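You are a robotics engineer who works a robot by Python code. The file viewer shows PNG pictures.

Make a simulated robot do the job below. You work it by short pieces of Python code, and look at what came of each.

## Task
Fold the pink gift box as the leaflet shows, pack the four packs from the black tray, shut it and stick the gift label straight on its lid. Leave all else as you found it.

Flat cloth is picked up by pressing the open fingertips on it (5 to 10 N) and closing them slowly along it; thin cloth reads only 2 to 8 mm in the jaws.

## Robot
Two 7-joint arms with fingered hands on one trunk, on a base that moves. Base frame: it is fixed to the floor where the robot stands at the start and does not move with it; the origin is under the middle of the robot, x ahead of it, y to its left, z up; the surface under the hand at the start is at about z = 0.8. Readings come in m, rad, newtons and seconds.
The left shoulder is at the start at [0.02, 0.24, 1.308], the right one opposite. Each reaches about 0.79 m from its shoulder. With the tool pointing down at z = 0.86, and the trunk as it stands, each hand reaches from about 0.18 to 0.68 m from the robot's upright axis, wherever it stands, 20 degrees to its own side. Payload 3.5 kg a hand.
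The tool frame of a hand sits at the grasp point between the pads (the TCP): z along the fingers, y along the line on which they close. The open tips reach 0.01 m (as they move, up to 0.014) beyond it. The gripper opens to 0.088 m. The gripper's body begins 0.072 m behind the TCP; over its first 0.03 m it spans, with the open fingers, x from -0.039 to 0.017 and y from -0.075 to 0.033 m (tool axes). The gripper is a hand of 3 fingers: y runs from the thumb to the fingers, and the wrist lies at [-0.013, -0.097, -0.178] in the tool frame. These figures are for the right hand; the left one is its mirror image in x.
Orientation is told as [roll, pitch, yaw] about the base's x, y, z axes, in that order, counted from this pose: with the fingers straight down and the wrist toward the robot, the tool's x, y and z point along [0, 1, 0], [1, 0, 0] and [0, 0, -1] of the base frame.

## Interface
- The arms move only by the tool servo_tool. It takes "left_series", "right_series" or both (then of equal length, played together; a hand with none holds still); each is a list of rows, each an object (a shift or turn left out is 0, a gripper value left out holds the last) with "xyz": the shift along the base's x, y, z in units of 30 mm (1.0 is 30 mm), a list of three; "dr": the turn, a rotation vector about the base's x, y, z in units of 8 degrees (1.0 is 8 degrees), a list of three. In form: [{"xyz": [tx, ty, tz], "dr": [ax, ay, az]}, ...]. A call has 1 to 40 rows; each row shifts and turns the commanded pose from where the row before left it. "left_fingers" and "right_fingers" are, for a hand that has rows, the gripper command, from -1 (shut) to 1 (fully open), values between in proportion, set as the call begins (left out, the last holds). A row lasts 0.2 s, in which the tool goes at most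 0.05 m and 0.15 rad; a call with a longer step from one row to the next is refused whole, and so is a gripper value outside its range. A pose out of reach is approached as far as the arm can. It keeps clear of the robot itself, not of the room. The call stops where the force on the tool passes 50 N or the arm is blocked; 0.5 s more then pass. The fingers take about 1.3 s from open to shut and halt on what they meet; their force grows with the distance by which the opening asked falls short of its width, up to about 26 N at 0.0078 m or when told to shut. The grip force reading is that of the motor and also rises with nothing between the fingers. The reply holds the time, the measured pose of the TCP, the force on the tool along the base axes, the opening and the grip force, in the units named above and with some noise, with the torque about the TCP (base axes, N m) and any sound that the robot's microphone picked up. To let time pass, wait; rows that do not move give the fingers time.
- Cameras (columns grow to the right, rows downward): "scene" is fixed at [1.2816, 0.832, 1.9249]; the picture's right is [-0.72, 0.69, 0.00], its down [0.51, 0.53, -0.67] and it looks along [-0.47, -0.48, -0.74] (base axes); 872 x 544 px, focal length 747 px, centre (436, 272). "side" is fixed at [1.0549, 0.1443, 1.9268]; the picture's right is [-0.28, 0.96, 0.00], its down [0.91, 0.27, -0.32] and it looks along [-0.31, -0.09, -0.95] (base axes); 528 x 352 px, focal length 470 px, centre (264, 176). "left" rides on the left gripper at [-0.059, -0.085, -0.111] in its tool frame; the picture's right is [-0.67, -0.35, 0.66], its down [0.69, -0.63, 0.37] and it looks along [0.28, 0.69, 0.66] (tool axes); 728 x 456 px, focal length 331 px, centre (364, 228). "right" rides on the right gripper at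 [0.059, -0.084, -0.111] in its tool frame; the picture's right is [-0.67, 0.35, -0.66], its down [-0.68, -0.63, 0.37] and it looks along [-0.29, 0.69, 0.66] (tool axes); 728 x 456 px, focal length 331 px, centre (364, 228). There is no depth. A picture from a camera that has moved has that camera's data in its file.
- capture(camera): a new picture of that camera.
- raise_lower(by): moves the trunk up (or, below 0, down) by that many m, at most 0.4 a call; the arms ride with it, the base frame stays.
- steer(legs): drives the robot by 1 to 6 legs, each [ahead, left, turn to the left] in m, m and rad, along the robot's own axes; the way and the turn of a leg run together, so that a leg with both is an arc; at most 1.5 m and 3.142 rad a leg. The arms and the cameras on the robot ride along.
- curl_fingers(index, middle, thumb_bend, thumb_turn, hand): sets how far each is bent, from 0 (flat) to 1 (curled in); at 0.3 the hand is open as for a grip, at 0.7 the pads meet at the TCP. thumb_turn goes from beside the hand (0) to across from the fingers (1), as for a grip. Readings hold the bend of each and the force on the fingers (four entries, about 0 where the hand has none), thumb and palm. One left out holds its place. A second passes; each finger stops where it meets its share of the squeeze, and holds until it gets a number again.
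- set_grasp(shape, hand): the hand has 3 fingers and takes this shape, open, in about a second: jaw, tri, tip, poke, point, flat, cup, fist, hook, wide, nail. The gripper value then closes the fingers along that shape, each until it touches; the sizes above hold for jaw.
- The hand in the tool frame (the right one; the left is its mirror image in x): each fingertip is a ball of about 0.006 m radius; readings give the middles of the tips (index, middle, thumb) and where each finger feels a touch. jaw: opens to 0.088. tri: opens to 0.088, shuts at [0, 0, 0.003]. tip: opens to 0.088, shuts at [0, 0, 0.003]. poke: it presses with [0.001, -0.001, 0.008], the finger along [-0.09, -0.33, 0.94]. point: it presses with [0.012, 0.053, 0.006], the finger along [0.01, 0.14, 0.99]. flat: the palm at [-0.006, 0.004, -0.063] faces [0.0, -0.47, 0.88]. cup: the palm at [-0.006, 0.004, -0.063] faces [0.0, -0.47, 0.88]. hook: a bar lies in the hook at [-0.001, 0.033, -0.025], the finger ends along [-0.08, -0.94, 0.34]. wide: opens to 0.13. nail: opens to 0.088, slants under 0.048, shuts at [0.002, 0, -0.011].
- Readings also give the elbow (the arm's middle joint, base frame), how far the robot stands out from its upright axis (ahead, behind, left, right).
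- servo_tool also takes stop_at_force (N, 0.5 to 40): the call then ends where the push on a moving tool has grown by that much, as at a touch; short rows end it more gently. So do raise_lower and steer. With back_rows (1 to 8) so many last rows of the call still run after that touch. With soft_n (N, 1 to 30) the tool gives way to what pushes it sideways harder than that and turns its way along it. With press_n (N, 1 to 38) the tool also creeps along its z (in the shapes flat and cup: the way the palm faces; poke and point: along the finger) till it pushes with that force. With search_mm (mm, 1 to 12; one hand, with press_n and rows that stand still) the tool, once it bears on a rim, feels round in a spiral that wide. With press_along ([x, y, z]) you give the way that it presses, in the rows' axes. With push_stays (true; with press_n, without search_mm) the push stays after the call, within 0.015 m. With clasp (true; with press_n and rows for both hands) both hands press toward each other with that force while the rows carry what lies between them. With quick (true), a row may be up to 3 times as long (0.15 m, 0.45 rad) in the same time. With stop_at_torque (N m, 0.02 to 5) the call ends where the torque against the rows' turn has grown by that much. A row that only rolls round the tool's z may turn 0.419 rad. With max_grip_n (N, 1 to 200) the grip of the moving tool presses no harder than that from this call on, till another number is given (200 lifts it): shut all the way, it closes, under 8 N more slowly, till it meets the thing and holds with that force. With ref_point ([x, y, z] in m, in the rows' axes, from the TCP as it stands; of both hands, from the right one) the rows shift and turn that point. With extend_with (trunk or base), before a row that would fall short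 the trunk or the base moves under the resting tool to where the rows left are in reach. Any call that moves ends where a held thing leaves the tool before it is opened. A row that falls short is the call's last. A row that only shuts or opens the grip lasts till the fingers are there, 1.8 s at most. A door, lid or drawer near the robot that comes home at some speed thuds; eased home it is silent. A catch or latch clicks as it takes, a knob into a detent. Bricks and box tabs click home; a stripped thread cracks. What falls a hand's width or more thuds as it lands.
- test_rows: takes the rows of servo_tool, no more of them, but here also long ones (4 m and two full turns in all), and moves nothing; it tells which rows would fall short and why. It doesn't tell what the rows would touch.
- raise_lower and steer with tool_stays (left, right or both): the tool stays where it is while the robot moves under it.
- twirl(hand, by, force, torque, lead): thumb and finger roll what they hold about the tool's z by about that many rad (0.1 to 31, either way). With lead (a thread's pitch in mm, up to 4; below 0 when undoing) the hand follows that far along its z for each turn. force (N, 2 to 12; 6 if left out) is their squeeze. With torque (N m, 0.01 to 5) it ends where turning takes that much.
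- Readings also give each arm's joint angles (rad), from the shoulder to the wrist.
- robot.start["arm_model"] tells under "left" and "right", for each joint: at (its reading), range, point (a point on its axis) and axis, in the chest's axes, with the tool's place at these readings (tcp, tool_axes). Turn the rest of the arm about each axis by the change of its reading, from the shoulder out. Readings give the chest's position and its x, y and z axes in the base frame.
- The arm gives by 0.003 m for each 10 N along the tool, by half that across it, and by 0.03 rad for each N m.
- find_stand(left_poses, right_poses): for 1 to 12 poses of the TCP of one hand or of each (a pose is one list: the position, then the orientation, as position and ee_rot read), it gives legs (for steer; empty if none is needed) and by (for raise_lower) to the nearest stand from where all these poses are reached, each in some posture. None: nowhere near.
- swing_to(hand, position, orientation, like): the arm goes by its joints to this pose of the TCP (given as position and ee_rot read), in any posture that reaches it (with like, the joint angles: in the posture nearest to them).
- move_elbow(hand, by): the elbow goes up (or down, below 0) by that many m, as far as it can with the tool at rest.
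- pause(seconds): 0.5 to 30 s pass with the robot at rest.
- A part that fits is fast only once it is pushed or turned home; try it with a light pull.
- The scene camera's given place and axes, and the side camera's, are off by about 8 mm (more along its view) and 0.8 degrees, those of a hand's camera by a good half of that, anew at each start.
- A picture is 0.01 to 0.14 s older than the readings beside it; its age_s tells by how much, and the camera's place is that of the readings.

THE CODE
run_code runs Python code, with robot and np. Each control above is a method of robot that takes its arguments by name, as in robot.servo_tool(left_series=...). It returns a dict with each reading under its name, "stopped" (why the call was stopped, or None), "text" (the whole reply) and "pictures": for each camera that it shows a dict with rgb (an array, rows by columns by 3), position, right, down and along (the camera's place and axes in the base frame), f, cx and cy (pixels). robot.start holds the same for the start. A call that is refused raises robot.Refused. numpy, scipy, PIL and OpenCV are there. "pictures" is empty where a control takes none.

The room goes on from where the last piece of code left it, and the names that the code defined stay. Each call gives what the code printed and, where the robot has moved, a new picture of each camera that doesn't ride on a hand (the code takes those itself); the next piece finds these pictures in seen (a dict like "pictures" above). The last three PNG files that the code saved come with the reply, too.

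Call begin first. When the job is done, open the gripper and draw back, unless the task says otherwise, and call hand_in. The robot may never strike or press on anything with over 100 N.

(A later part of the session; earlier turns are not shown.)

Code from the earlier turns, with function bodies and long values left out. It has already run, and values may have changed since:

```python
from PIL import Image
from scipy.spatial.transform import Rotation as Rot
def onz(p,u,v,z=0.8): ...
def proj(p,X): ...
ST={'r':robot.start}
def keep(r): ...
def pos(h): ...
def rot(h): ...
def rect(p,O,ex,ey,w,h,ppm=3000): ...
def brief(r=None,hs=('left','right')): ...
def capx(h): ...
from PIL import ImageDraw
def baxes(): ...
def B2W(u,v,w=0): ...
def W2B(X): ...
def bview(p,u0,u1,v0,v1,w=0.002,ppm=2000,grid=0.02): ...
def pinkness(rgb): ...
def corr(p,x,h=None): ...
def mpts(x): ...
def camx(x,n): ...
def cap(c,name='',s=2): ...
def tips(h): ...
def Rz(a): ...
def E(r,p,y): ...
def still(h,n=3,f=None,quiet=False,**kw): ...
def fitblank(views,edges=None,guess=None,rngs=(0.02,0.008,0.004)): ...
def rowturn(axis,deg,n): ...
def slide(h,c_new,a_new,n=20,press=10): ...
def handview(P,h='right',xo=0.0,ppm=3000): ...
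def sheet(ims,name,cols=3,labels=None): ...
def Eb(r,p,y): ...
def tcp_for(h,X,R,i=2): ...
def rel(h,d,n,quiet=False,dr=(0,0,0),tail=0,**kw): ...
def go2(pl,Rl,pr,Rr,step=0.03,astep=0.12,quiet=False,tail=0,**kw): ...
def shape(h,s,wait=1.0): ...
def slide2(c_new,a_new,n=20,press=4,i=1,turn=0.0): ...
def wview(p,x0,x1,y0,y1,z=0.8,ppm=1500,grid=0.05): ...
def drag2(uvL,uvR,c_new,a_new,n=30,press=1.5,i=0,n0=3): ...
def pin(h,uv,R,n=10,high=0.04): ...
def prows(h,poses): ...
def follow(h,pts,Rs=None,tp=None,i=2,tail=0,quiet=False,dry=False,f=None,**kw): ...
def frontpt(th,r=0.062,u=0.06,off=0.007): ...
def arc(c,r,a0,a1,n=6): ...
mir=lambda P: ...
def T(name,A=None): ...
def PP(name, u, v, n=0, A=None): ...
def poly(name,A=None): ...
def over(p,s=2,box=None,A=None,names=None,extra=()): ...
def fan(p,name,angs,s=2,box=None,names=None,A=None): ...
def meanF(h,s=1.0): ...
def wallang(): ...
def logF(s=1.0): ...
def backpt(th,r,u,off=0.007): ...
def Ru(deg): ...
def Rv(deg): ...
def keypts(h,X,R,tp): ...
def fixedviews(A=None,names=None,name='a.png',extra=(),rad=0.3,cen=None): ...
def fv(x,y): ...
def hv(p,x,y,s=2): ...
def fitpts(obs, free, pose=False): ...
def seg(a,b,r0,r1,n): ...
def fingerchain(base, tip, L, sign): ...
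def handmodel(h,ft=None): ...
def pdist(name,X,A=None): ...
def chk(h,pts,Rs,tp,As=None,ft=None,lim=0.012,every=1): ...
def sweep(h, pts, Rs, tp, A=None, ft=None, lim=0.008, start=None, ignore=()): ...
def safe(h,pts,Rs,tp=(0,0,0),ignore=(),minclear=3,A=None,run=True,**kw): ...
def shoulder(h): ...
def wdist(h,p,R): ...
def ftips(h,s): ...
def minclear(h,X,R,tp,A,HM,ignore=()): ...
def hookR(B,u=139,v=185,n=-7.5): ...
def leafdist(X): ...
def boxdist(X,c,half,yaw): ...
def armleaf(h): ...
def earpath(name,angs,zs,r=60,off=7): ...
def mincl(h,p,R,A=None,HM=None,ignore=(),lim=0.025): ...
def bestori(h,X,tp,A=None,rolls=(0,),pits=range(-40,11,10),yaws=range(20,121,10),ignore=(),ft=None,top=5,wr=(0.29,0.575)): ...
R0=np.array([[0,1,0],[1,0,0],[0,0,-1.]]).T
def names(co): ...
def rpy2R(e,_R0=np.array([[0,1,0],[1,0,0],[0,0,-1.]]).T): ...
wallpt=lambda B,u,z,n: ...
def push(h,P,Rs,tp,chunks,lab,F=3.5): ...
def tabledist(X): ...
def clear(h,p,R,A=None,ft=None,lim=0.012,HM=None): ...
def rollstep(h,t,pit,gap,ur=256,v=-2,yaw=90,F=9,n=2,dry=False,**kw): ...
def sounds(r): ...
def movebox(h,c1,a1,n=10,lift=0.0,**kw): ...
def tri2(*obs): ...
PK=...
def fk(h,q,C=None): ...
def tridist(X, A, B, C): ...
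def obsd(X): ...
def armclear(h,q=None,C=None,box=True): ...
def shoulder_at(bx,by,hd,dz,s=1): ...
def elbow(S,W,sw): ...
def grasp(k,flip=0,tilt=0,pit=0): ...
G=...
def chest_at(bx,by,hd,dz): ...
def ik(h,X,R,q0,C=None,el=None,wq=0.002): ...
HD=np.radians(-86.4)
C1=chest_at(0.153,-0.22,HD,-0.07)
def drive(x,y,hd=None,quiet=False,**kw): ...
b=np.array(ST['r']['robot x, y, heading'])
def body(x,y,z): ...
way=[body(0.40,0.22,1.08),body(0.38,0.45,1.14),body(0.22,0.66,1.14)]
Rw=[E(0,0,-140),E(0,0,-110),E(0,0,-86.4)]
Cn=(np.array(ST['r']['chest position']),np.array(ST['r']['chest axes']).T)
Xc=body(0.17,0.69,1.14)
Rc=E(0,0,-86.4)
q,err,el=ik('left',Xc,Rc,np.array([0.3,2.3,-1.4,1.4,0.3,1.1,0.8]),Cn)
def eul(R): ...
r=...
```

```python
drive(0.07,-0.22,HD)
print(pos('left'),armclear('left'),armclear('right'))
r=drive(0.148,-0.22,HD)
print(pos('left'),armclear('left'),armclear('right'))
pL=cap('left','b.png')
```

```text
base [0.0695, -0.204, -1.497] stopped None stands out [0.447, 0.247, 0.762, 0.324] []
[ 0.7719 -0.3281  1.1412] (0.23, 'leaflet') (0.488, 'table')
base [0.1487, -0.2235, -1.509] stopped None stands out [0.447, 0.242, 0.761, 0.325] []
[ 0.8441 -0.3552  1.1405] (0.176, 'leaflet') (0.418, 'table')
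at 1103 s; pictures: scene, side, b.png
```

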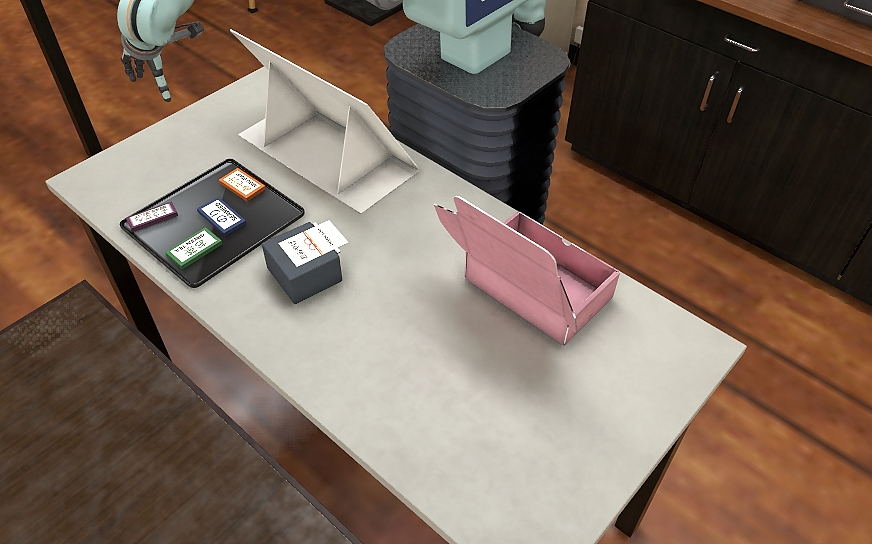

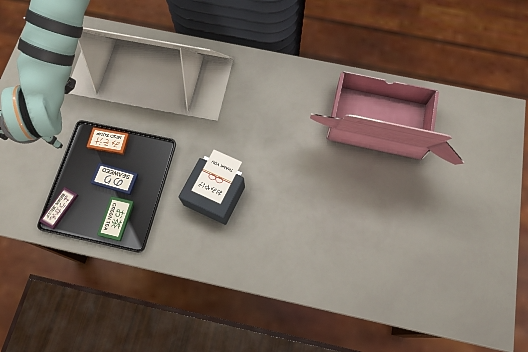

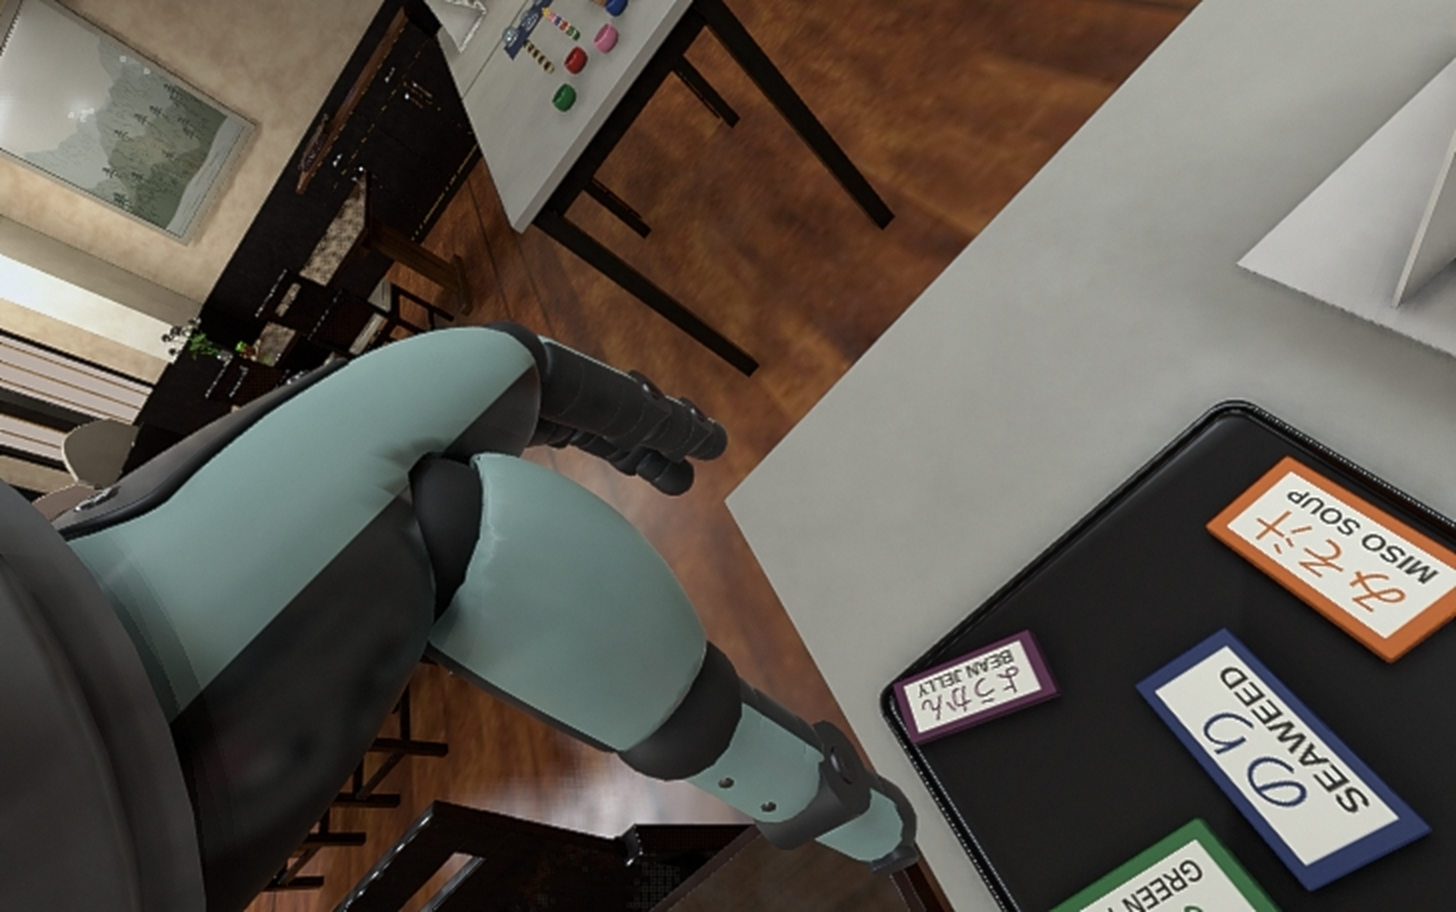

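```python
V1=pL
def lgo(X,R,minc=0.035,n=1,**kw):
    p0,Rh=pos('left'),rot('left');dv=Rot.from_matrix(R@Rh.T).as_rotvec()
    for t in np.linspace(0,1,n+1)[1:]:
        r=safe('left',[p0+t*(np.array(X)-p0)],[Rot.from_rotvec(dv*t).as_matrix()@Rh],quiet=True,**kw);c=armclear('left')
        if c[0]<minc: raise RuntimeError(f'arm near {c}')
        if r['stopped']: break
    print(np.round(pos('left'),4),np.round(r['left_joint angles'],2),np.round(r['left_elbow'],2),c,r['stopped'])
    return r
lgo([0.87,-0.27,0.99],E(0,0,-86.4),n=3)
V2=cap('left','b.png')
lgo([0.84,-0.30,0.93],E(0,0,-120),n=2)
V3=cap('left','c.png')
```

```text
2 every row is in reach
2 every row is in reach
2 every row is in reach
[ 0.8702 -0.2712  0.9916] [ 0.25  2.1  -1.85  1.34  0.54  1.19  0.6 ] [ 0.66 -0.21  1.36] (0.165, 'leaflet') None
3 every row is in reach
3 every row is in reach
[ 0.8404 -0.2987  0.9301] [ 0.28  1.88 -1.78  1.14  0.18  1.4   0.26] [ 0.68 -0.23  1.3 ] (0.144, 'leaflet') None
at 1108 s; pictures: scene, side, b.png, c.png
```

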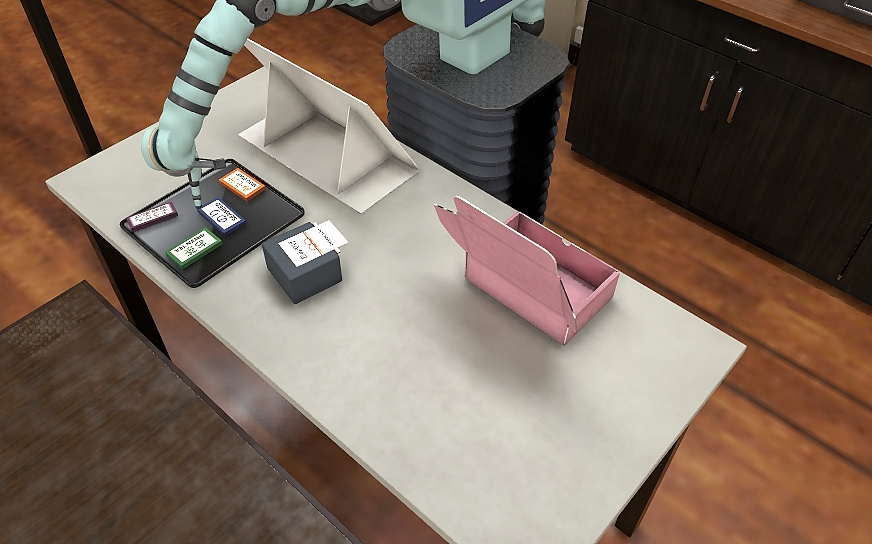

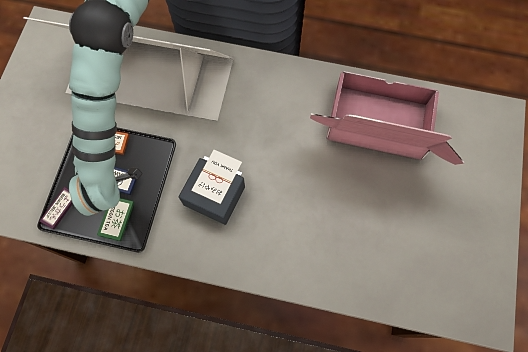

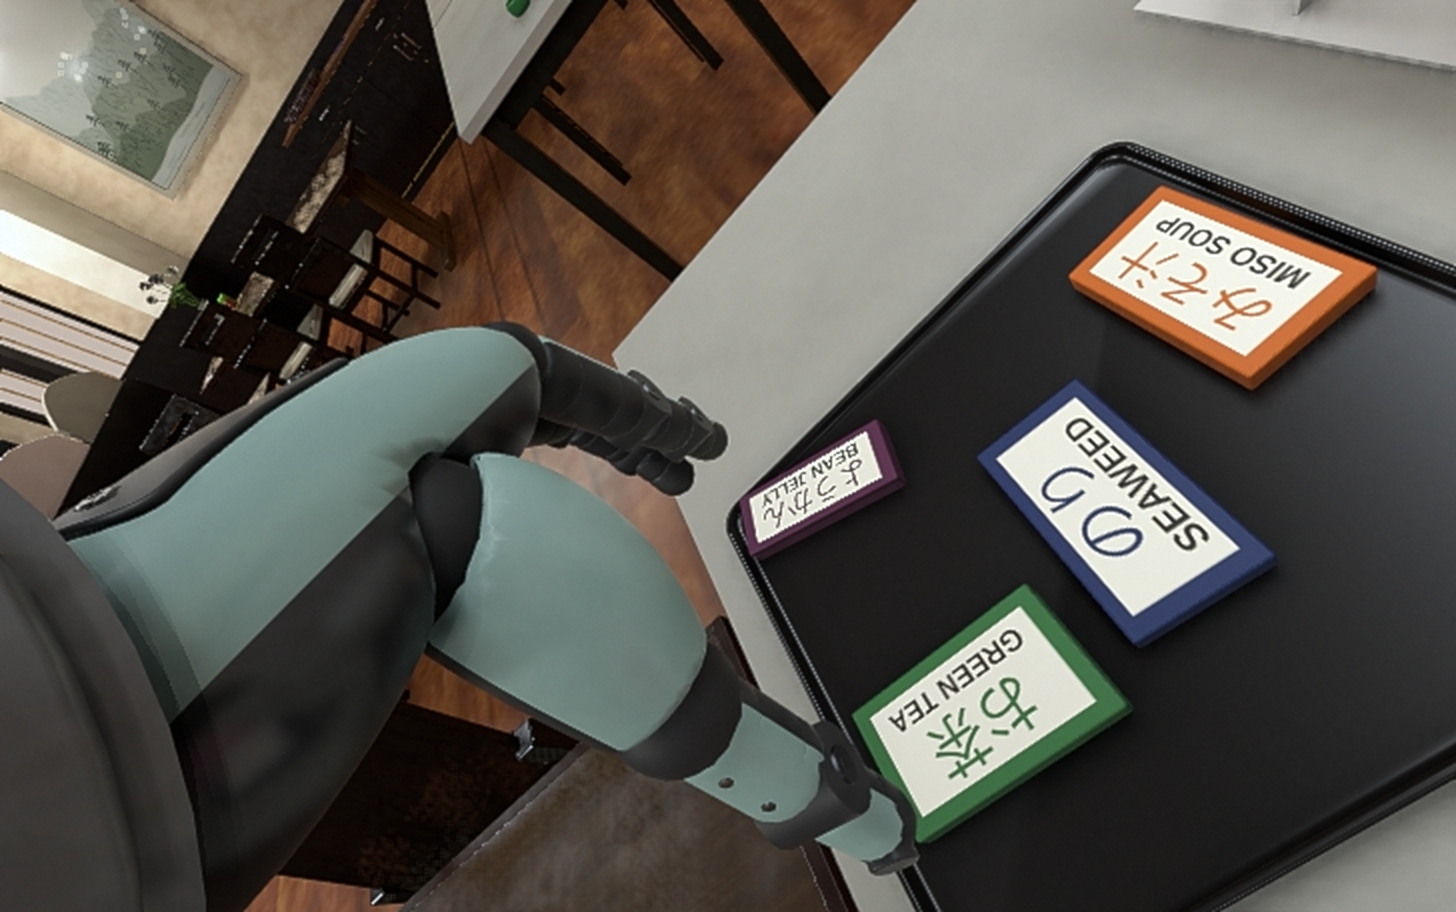

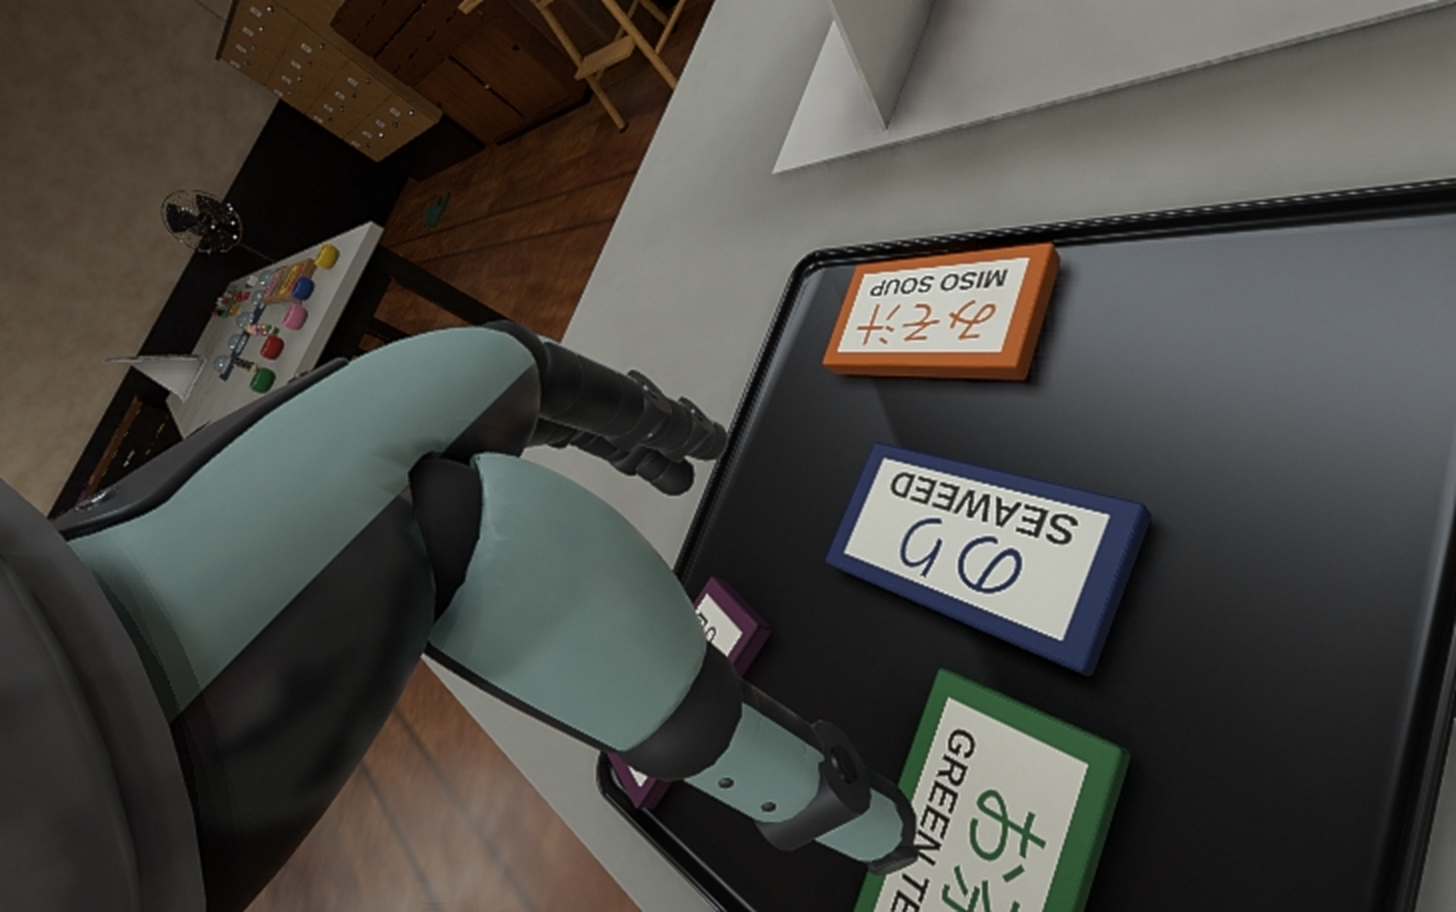

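```python
LC={'orange':[[(V2,1163,200),(V3,864,274),(V1,1287,472)],[(V2,1341,270),(V3,1028,258)],[(V2,1245,356),(V3,1002,351),(V1,1385,638)],[(V2,1089,268),(V3,838,351),(V1,1226,526)]],
'blue':[[(V2,1075,397),(V3,885,459),(V1,1225,646)],[(V2,1239,546),(V3,1110,514),(V1,1396,822)],[(V2,1135,616),(V3,1062,639),(V1,1305,864)],[(V2,995,459),(V3,845,552),(V1,1155,688)]],
'green':[[(V2,1020,604),(V3,948,698),(V1,1195,838)],[(V2,1097,704),(V3,1088,765)],[(V2,924,817)],[(V2,869,717)]],
'purple':[[(V2,866,431),(V3,708,594),(V1,1019,641)],[(V2,883,476),(V3,742,632),(V1,1040,686)],[(V2,757,543),(V1,921,729)],[(V2,747,504),(V1,901,688)]]}
for k,cs in LC.items():
    zs=[tri2(*[hv(*o) for o in c])[2] for c in cs if len(c)>1]
    print(k,'z',np.round(zs,4))
    for z in (0.818,):
        for V in (V1,V2,V3):
            Q=[onz(*hv(*o),z) for c in cs for o in c if o[0] is V]
            if len(Q)==4:
                Q=np.array(Q);e=np.roll(Q,-1,0)-Q;print('  ',np.round(Q.mean(0),4),np.round(np.linalg.norm(e,axis=1)*1000),np.round(np.degrees(np.arctan2(e[:,1],e[:,0])),1))
print('orange thickness', tri2(hv(V2,1251,376),hv(V3,1020,367)), tri2(hv(V2,1253,391),hv(V3,1027,381)))
print('leaflet plate corner',tri2(hv(V1,1238,264),hv(V2,1134,11),hv(V3,774,173)))
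```

```text
orange z [0.815  0.8133 0.8141 0.8156]
   [ 0.7063 -0.3725  0.818 ] [79. 43. 81. 41.] [  95.8    6.6  -85.5 -176.7]
   [ 0.707  -0.3719  0.818 ] [79. 41. 79. 42.] [  95.3    6.8  -84.4 -173.6]
blue z [0.8126 0.818  0.8117 0.8107]
   [ 0.7965 -0.3196  0.818 ] [89. 40. 89. 41.] [ 89.1  -1.7 -90.6 178.6]
   [ 0.7973 -0.3178  0.818 ] [87. 42. 88. 43.] [ 90.2   1.4 -89.4 179.8]
   [ 0.7972 -0.3173  0.818 ] [87. 42. 87. 42.] [ 90.5  -0.2 -89.8 179.5]
green z [0.8133 0.8321]
   [ 0.8914 -0.2765  0.818 ] [46. 83. 45. 85.] [  91.     1.9  -86.9 -177.7]
purple z [0.8152 0.8125 0.8158 0.8122]
   [ 0.9038 -0.4206  0.818 ] [28. 82. 29. 86.] [ 77.6 -13.1 -94.2 166.8]
   [ 0.9058 -0.4186  0.818 ] [31. 85. 28. 86.] [ 78.2 -13.4 -99.8 168.4]
orange thickness [ 0.726  -0.3255  0.8098] [ 0.7285 -0.3235  0.8034]
leaflet plate corner [ 0.6037 -0.5421  0.8   ]
at 1108 s; pictures: none, as the robot has not moved
```

```python
PK['orange'].update(c=np.array([0.707,-0.375]),a=95.5);PK['blue'].update(c=np.array([0.797,-0.321]),a=90);PK['green'].update(c=np.array([0.893,-0.279]),a=2.0);PK['purple'].update(c=np.array([0.907,-0.423]),a=-13)
def fw(w): return float(np.clip(2*w/0.088-1,-1,1))
def pkpoly(k,z=0.814):
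    p=PK[k];a=np.radians(p['a']);d=np.array([np.cos(a),np.sin(a),0]);n=np.array([-d[1],d[0],0]);c=np.array([*p['c'],z])
    return np.array([c+s*d*p['L']/2+t*n*p['W']/2 for s,t in((-1,-1),(1,-1),(1,1),(-1,1))])
def pkview(name='b.png'):
    p=cap('left');im=Image.fromarray(p['rgb']).resize((1456,912),Image.LANCZOS);d=ImageDraw.Draw(im)
    for k in PK:
        Q=pkpoly(k)
        if ((Q-p['position'])@p['along']).min()>0.02: q=proj(p,Q)*2;d.line([tuple(a) for a in list(q)+[q[0]]],fill='yellow')
    im.save(name);return p
X,R=grasp('green',0,6,0)
still('left',2,f=fw(0.074),quiet=True)
lgo(X+[0,0,0.06],R,n=2);lgo(X+[0,0,0.012],R)
pkview('b.png')
r=rel('left',[0,0,-0.022],11,stop_at_force=1.5);print(np.round(tips('left'),4),armclear('left'))
pkview('c.png');
```

```text
3 every row is in reach
3 every row is in reach
[ 0.8927 -0.2777  0.8768] [ 0.16  1.76 -1.83  1.12  0.8   1.1   0.39] [ 0.69 -0.22  1.27] (0.104, 'disp') None
2 every row is in reach
[ 0.8946 -0.2775  0.826 ] [ 0.12  1.6  -1.81  0.96  0.84  1.1   0.39] [ 0.69 -0.23  1.22] (0.07, 'disp') None
left p [ 0.8928 -0.2811  0.8137] e [  6.2   0.1 -88.4] F [0.0, 0.2, -0.3] w 0.0754 ff [0.0, 0.0, 0.1, 0.0, 0.0, 0.1]
  >> stops so far: 1, the hardest at 52 N
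  >> stopped in row 10 (left hand): the force on the tool changed by as much as was asked; the commanded pose now lies on the row's line, as far along as the tool got
t 1114.9 stopped stopped in row 10 (left hand): the force on the tool changed by as much as was asked; the commanded pose now lies on the row's line, as far along as the tool got
   tips [[629.0, 395.5, 9.9], [629.0, 408.5, 11.7], [541.2, 402.7, 11.4]]
[[ 0.8897 -0.3244  0.8099]
 [ 0.9027 -0.3236  0.8117]
 [ 0.8914 -0.2363  0.8114]] (0.064, 'disp')
at 1115 s; pictures: scene, side, b.png, c.png
```

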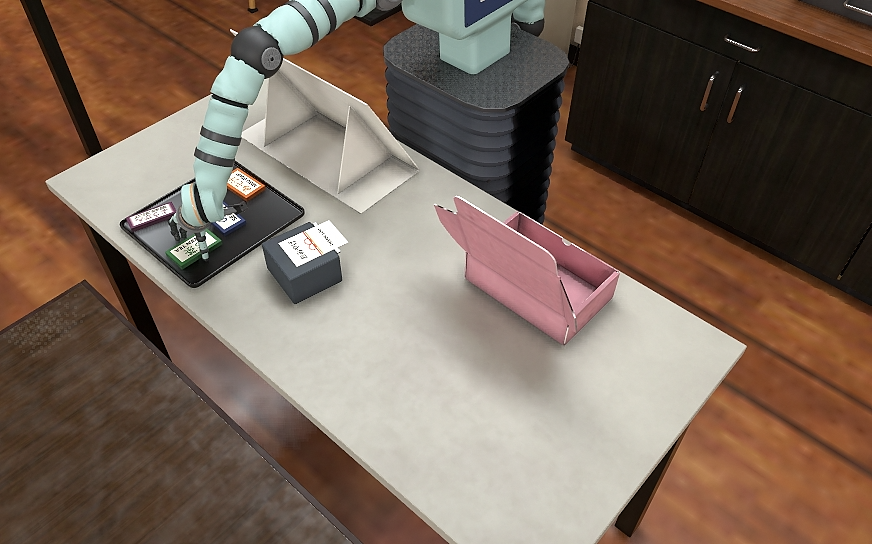

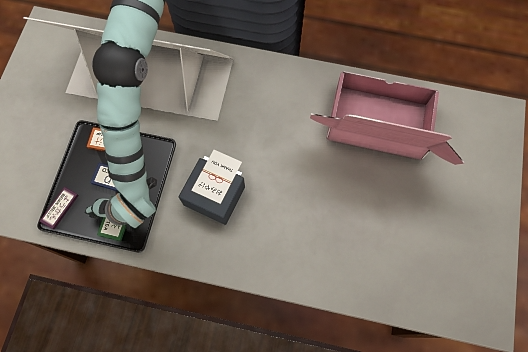

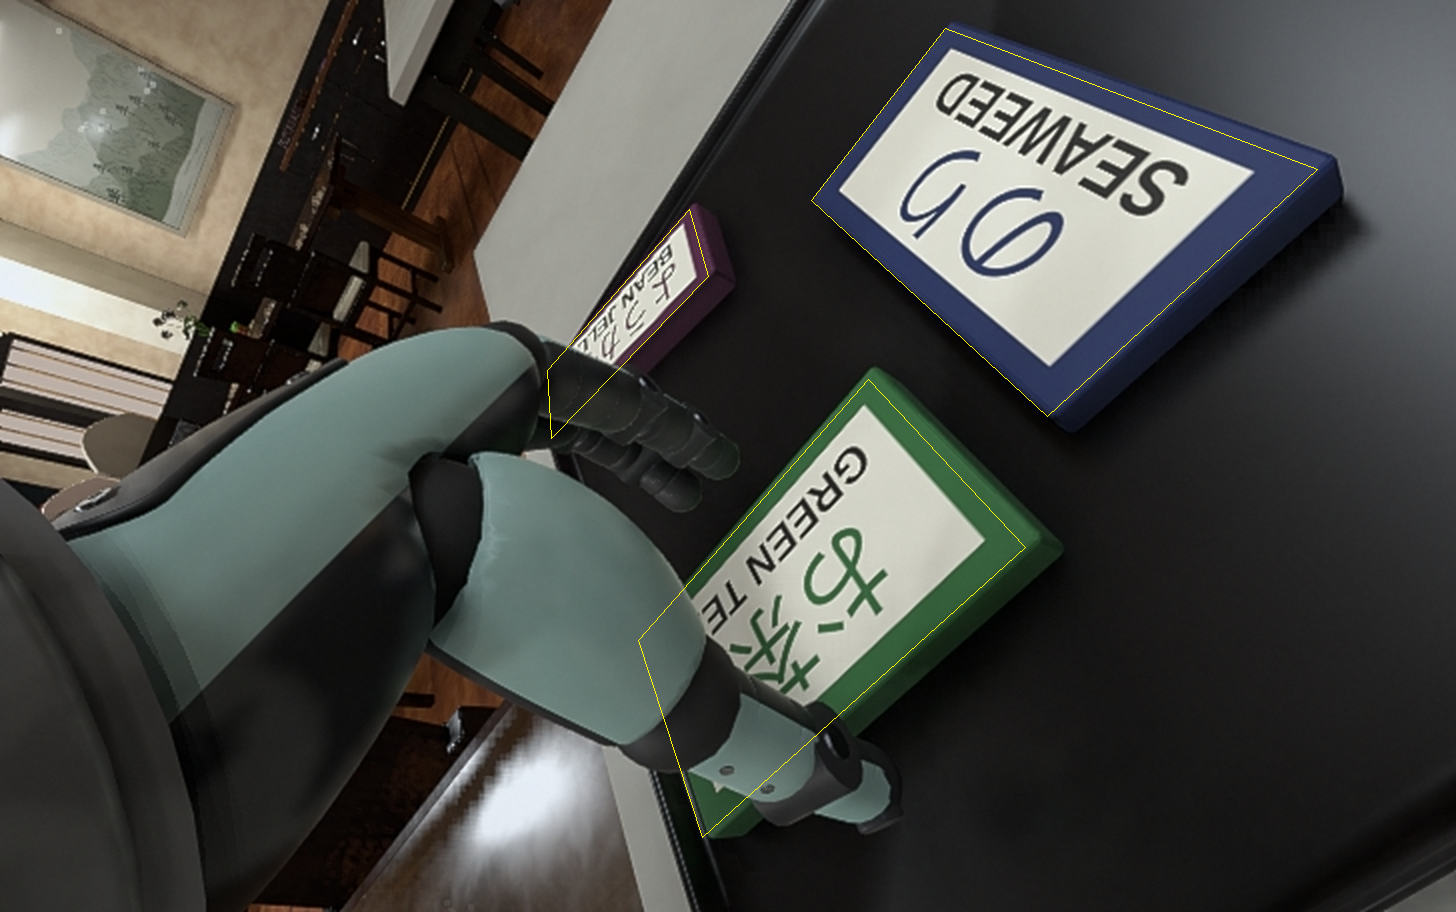

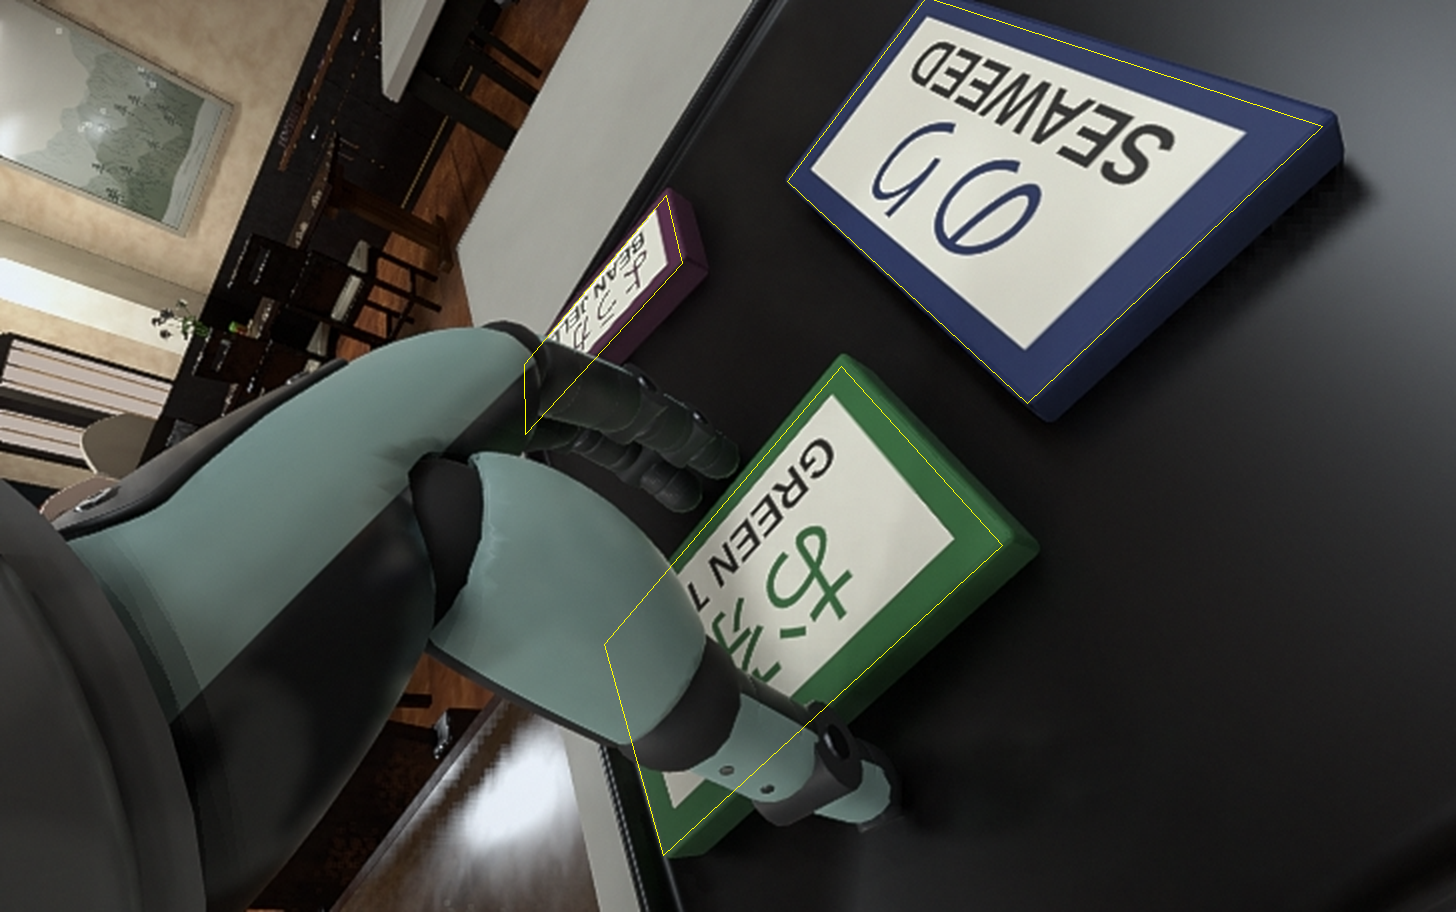

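```python
rel('left',[0,0.0015,-0.0005],1,quiet=True)
r=still('left',8,f=-1,max_grip_n=10)
r=rel('left',[0,0,0.03],5,tail=3)
pkview('c.png');
```

```text
left p [ 0.8928 -0.2789  0.8147] e [  6.3   0.  -88.2] F [0.0, -1.2, 3.8] w 0.0539 ff [9.2, 3.8, 0.0, 0.1, 9.7, 0.0]
  >> left_mean force: [0.1, -0.59, 3.32]
  >> left_touch: [[-0.0062, 0.0312, 0.0058], [0.0085, 0.028, 0.0036], [0.0002, -0.0288, 0.0031]]
  >> right_mean force: [-0.08, -0.15, 0.1]
  >> stops so far: 1, the hardest at 52 N
t 1117.4 stopped None
left p [ 0.8926 -0.2792  0.8427] e [  6.2   0.2 -88.2] F [0.2, 0.0, 0.1] w 0.053 ff [6.1, 3.7, 0.1, 0.1, 9.8, 0.1]
  >> left_mean force: [0.32, 0.03, -0.18]
  >> left_touch: [[-0.0052, 0.0275, 0.0028], [0.0089, 0.028, 0.0031], [0.0003, -0.0292, 0.003]]
  >> right_mean force: [0.12, -0.05, -0.12]
  >> stops so far: 1, the hardest at 52 N
t 1119.1 stopped None
   tips [[616.4, 395.4, 39.3], [616.5, 409.1, 40.3], [551.5, 402.6, 40.1]]
at 1119 s; pictures: scene, side, c.png
```

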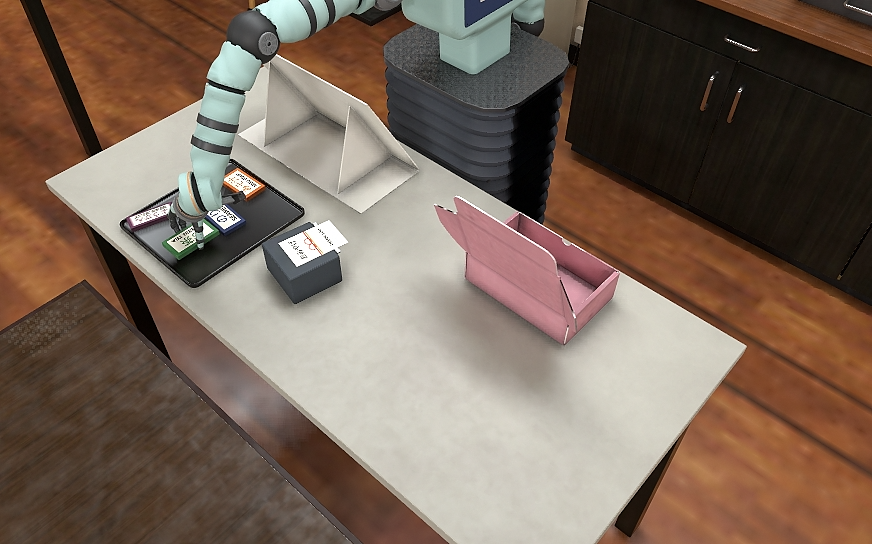

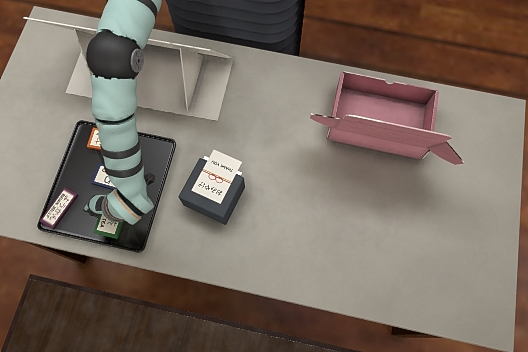

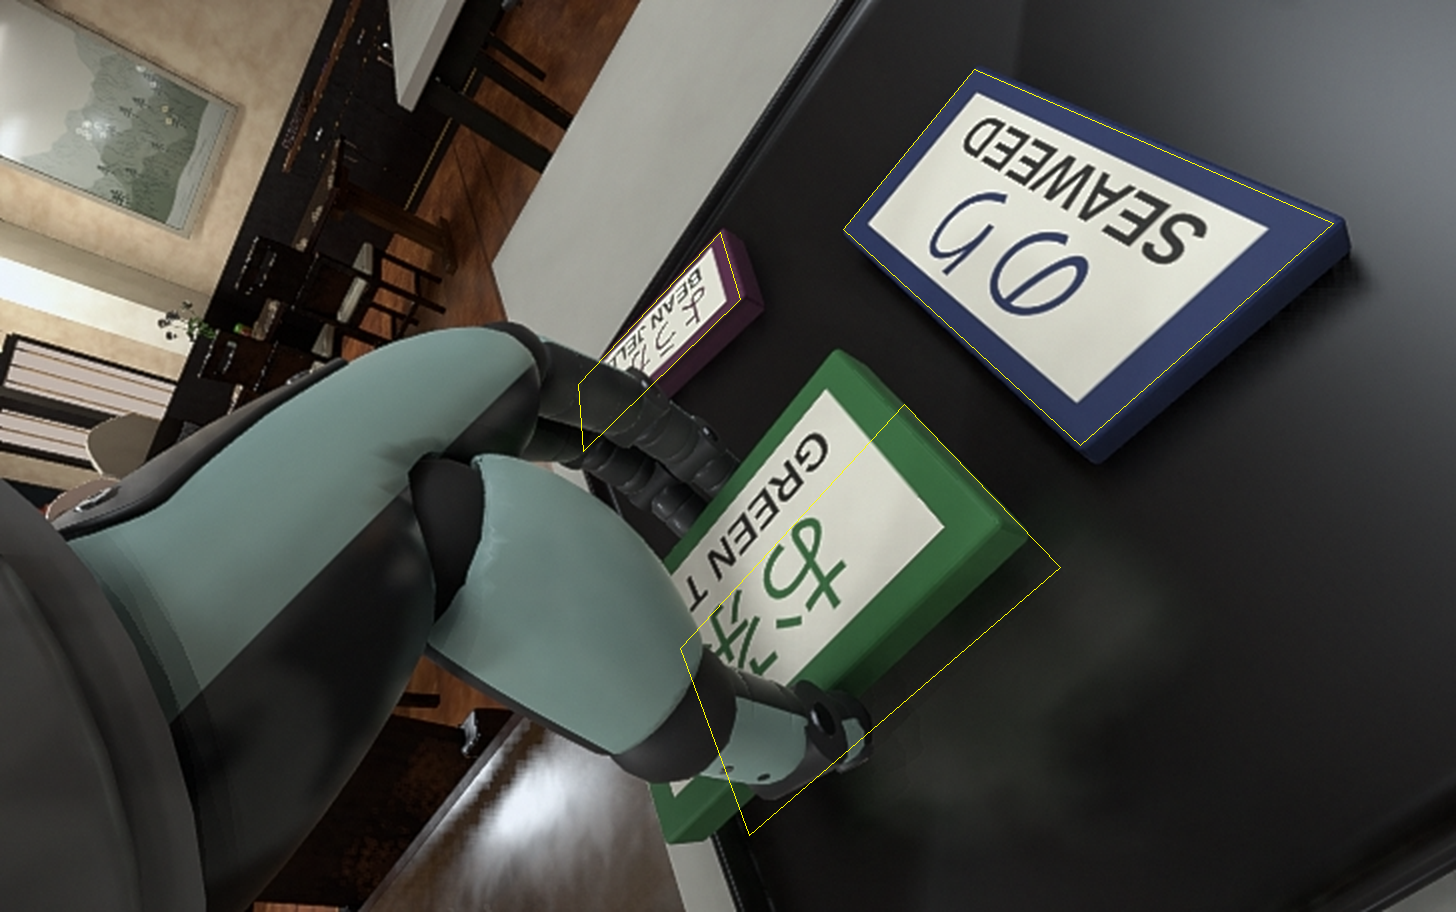

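```python
def RZ(d): return Rot.from_rotvec([0,0,np.radians(d)]).as_matrix()
def carry_to_box(Rpl,u,v):
    lgo(pos('left')*[1,1,0]+[0,0,0.93],rot('left'))
    lgo(body(0.17,0.69,1.14),Rpl,n=3)
    drive(0.05,-0.2)
    X=B2W(u,v,0);d=X-pos('left');b=ST['r']['robot x, y, heading']
    r=drive(b[0]+d[0],b[1]+d[1])
    print(np.round(W2B(pos('left'))*1000),r['left_gripper_width'],r['left_finger forces'])
    lgo(B2W(u,v,0.2),Rpl,n=2);lgo(B2W(u,v,0.10),Rpl)
Rpl=RZ(3.6-2.0)@R
carry_to_box(Rpl,0.037,0.012)
fixedviews(cen=B2W(0,0,0.05));pL=cap('left');over(pL).save('b.png')
```

```text
2 every row is in reach
[ 0.8898 -0.2802  0.9314] [ 0.15  1.94 -1.77  1.25  0.72  1.08  0.44] [ 0.68 -0.22  1.31] (0.151, 'leaflet') None
2 every row is in reach
2 every row is in reach
2 every row is in reach
[ 0.8499 -0.3517  1.1405] [ 0.09  2.51 -1.47  1.57  0.43  1.06  0.92] [ 0.59 -0.23  1.46] (0.175, 'leaflet') None
base [0.0451, -0.203, -1.51] stopped None stands out [0.447, 0.253, 0.741, 0.325] []
base [-0.2367, 0.3532, -1.512] stopped None stands out [0.449, 0.246, 0.744, 0.323] []
[ 53.   5. 340.] 0.0536 [6.3, 3.3, 0.1, 0.1, 9.6, 0.0]
2 every row is in reach
2 every row is in reach
[0.4659 0.2409 1.0012] [ 0.22  2.22 -1.6   1.59  0.66  0.82  0.66] [0.26 0.36 1.39] (0.103, 'box') None
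3 every row is in reach
[0.4692 0.2424 0.8982] [ 0.24  1.94 -1.68  1.44  0.85  0.78  0.46] [0.3  0.35 1.32] (0.065, 'box') None
at 1131 s; pictures: scene, side, a.png, b.png
```

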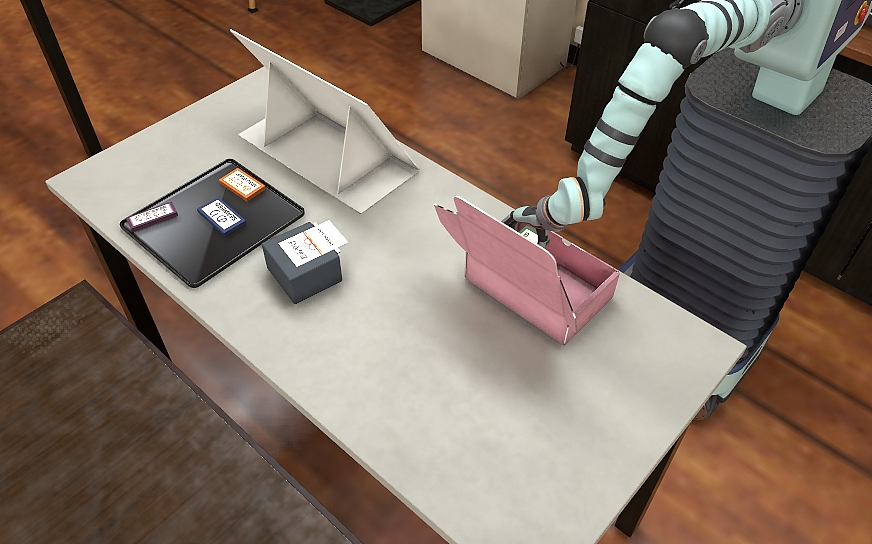

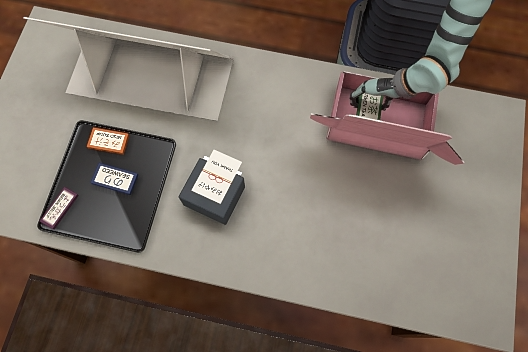

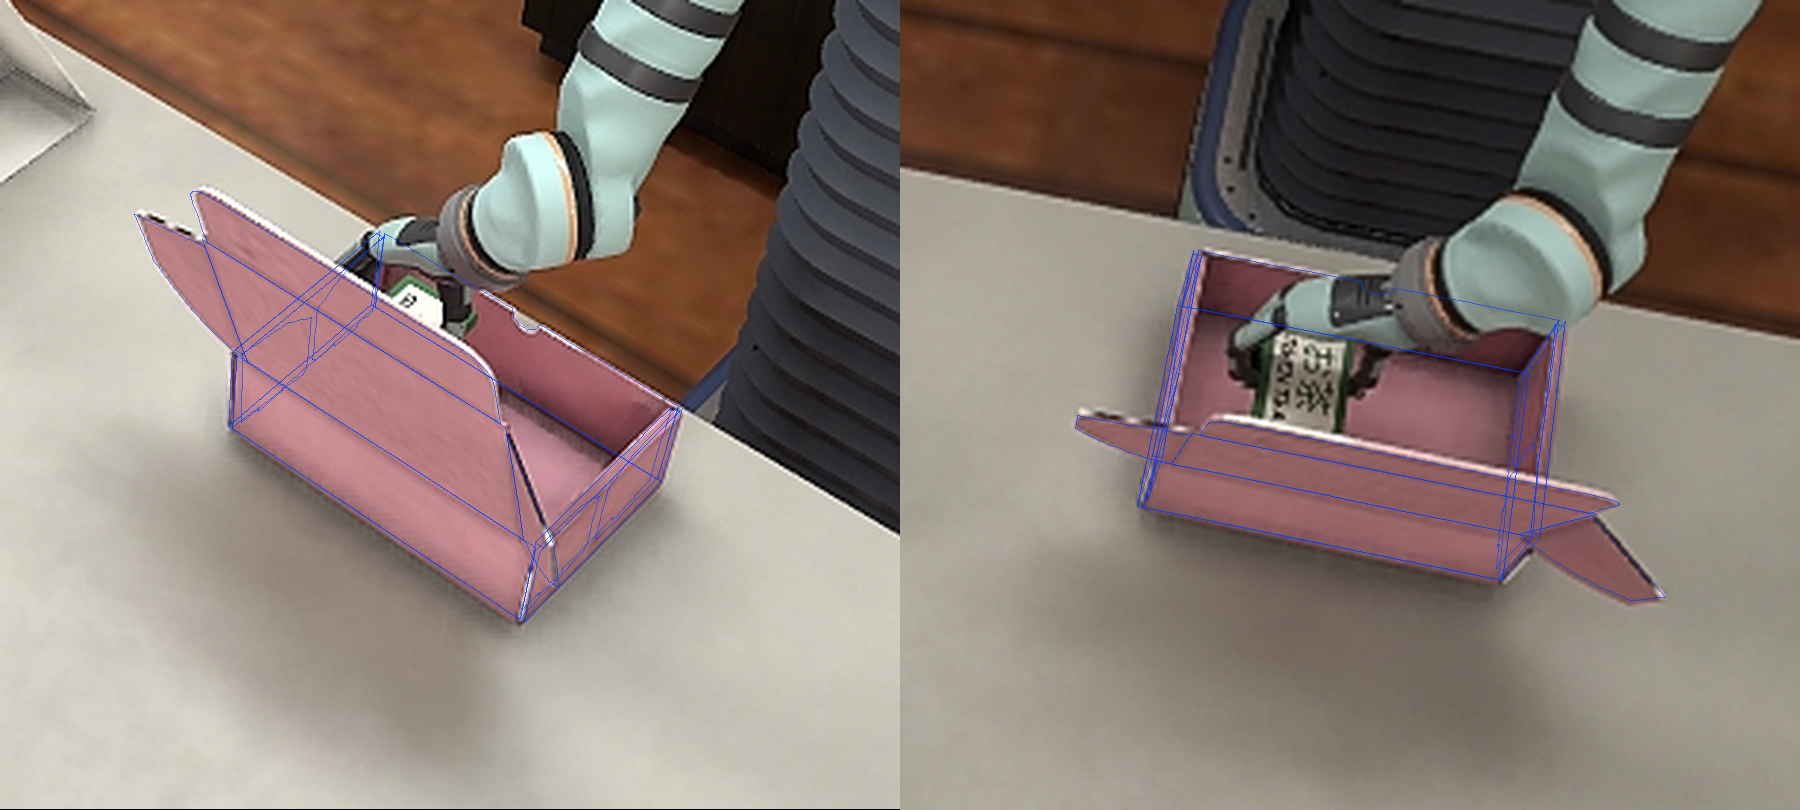

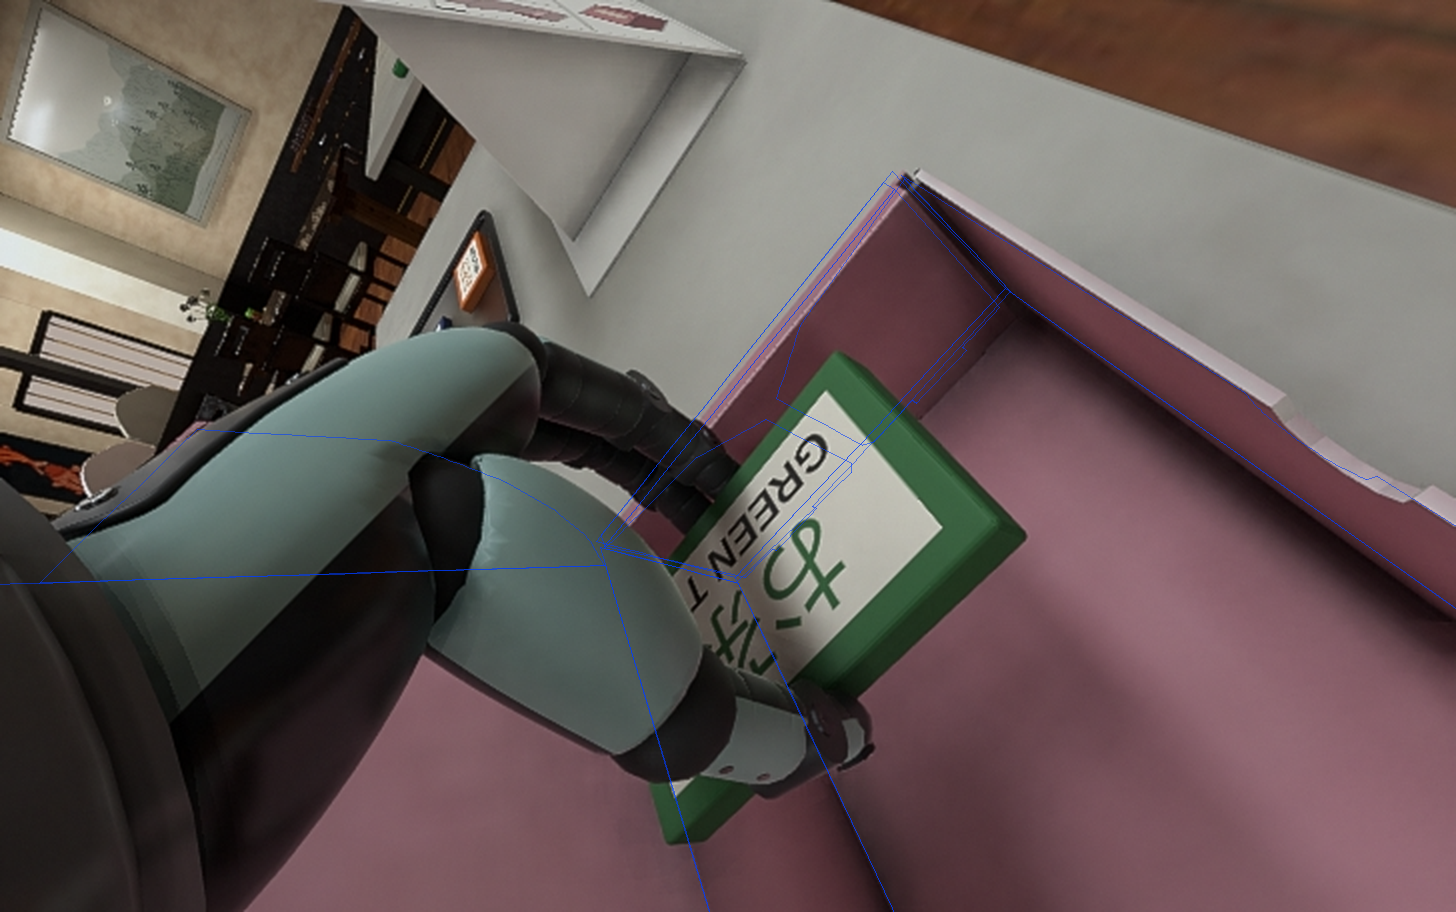

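```python
def setdown(Rpl,u,v,w0,W):
    lgo(B2W(u,v,w0+0.014),Rpl,minc=0.02)
    r=rel('left',[0,0,-0.022],11,stop_at_force=1.2,quiet=True);print('touch at',np.round(W2B(pos('left'))*1000,1),r['stopped'] is not None)
    if not r['stopped']: raise RuntimeError('no touch')
    r=still('left',6,f=fw(W+0.012),quiet=True);print(sounds(r),r['left_finger forces'])
    rel('left',[0,0,0.03],4,quiet=True)
    lgo(B2W(u,v,0.12),Rpl)
def back_to_tray():
    lgo(body(0.17,0.69,1.14),E(0,0,-86.4),n=3)
    drive(0.07,-0.2,HD);drive(0.148,-0.22,HD)
setdown(Rpl,0.036,0.012,0.013,0.056)
pL=cap('left');over(pL).save('b.png')
back_to_tray()
del PK['green']
X,R=grasp('blue',-1,0,0)
still('left',2,f=fw(0.074),quiet=True)
lgo(X+[0,0,0.2],E(0,0,-140),n=2);lgo(X+[0,0,0.06],R,n=2);lgo(X+[0,0,0.012],R)
pkview('c.png');
```

```text
2 every row is in reach
[0.4726 0.2446 0.8284] [ 0.2   1.72 -1.68  1.26  0.94  0.79  0.38] [0.31 0.34 1.25] (0.039, 'box') None
touch at [35.1 15.1 12.8] True
[] [0.1, 0.0, 0.0, 0.0, 0.0, 0.1]
2 every row is in reach
[0.4689 0.246  0.9191] [ 0.2   2.   -1.65  1.48  0.84  0.79  0.46] [0.29 0.36 1.33] (0.074, 'box') None
2 every row is in reach
2 every row is in reach
2 every row is in reach
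[0.4618 0.2233 1.1394] [ 0.05  2.46 -1.44  1.48  0.36  1.2   0.98] [0.21 0.34 1.45] (0.181, 'box') None
base [0.0737, -0.1958, -1.503] stopped None stands out [0.446, 0.254, 0.759, 0.325] []
base [0.145, -0.217, -1.508] stopped None stands out [0.447, 0.248, 0.759, 0.325] []
4 every row is in reach
4 every row is in reach
[ 0.7959 -0.3211  1.0165] [ 0.17  2.15 -1.44  1.39 -0.18  1.48  0.24] [ 0.66 -0.22  1.38] (0.165, 'leaflet') None
3 every row is in reach
3 every row is in reach
[ 0.7972 -0.317   0.8772] [ 0.24  1.68 -1.32  1.01 -0.81  1.64 -0.13] [ 0.69 -0.24  1.24] (0.114, 'leaflet') None
2 every row is in reach
[ 0.7955 -0.3209  0.8285] [ 0.24  1.52 -1.32  0.85 -0.83  1.64 -0.16] [ 0.69 -0.25  1.2 ] (0.087, 'leaflet') None
at 1154 s; pictures: scene, side, b.png, c.png
```

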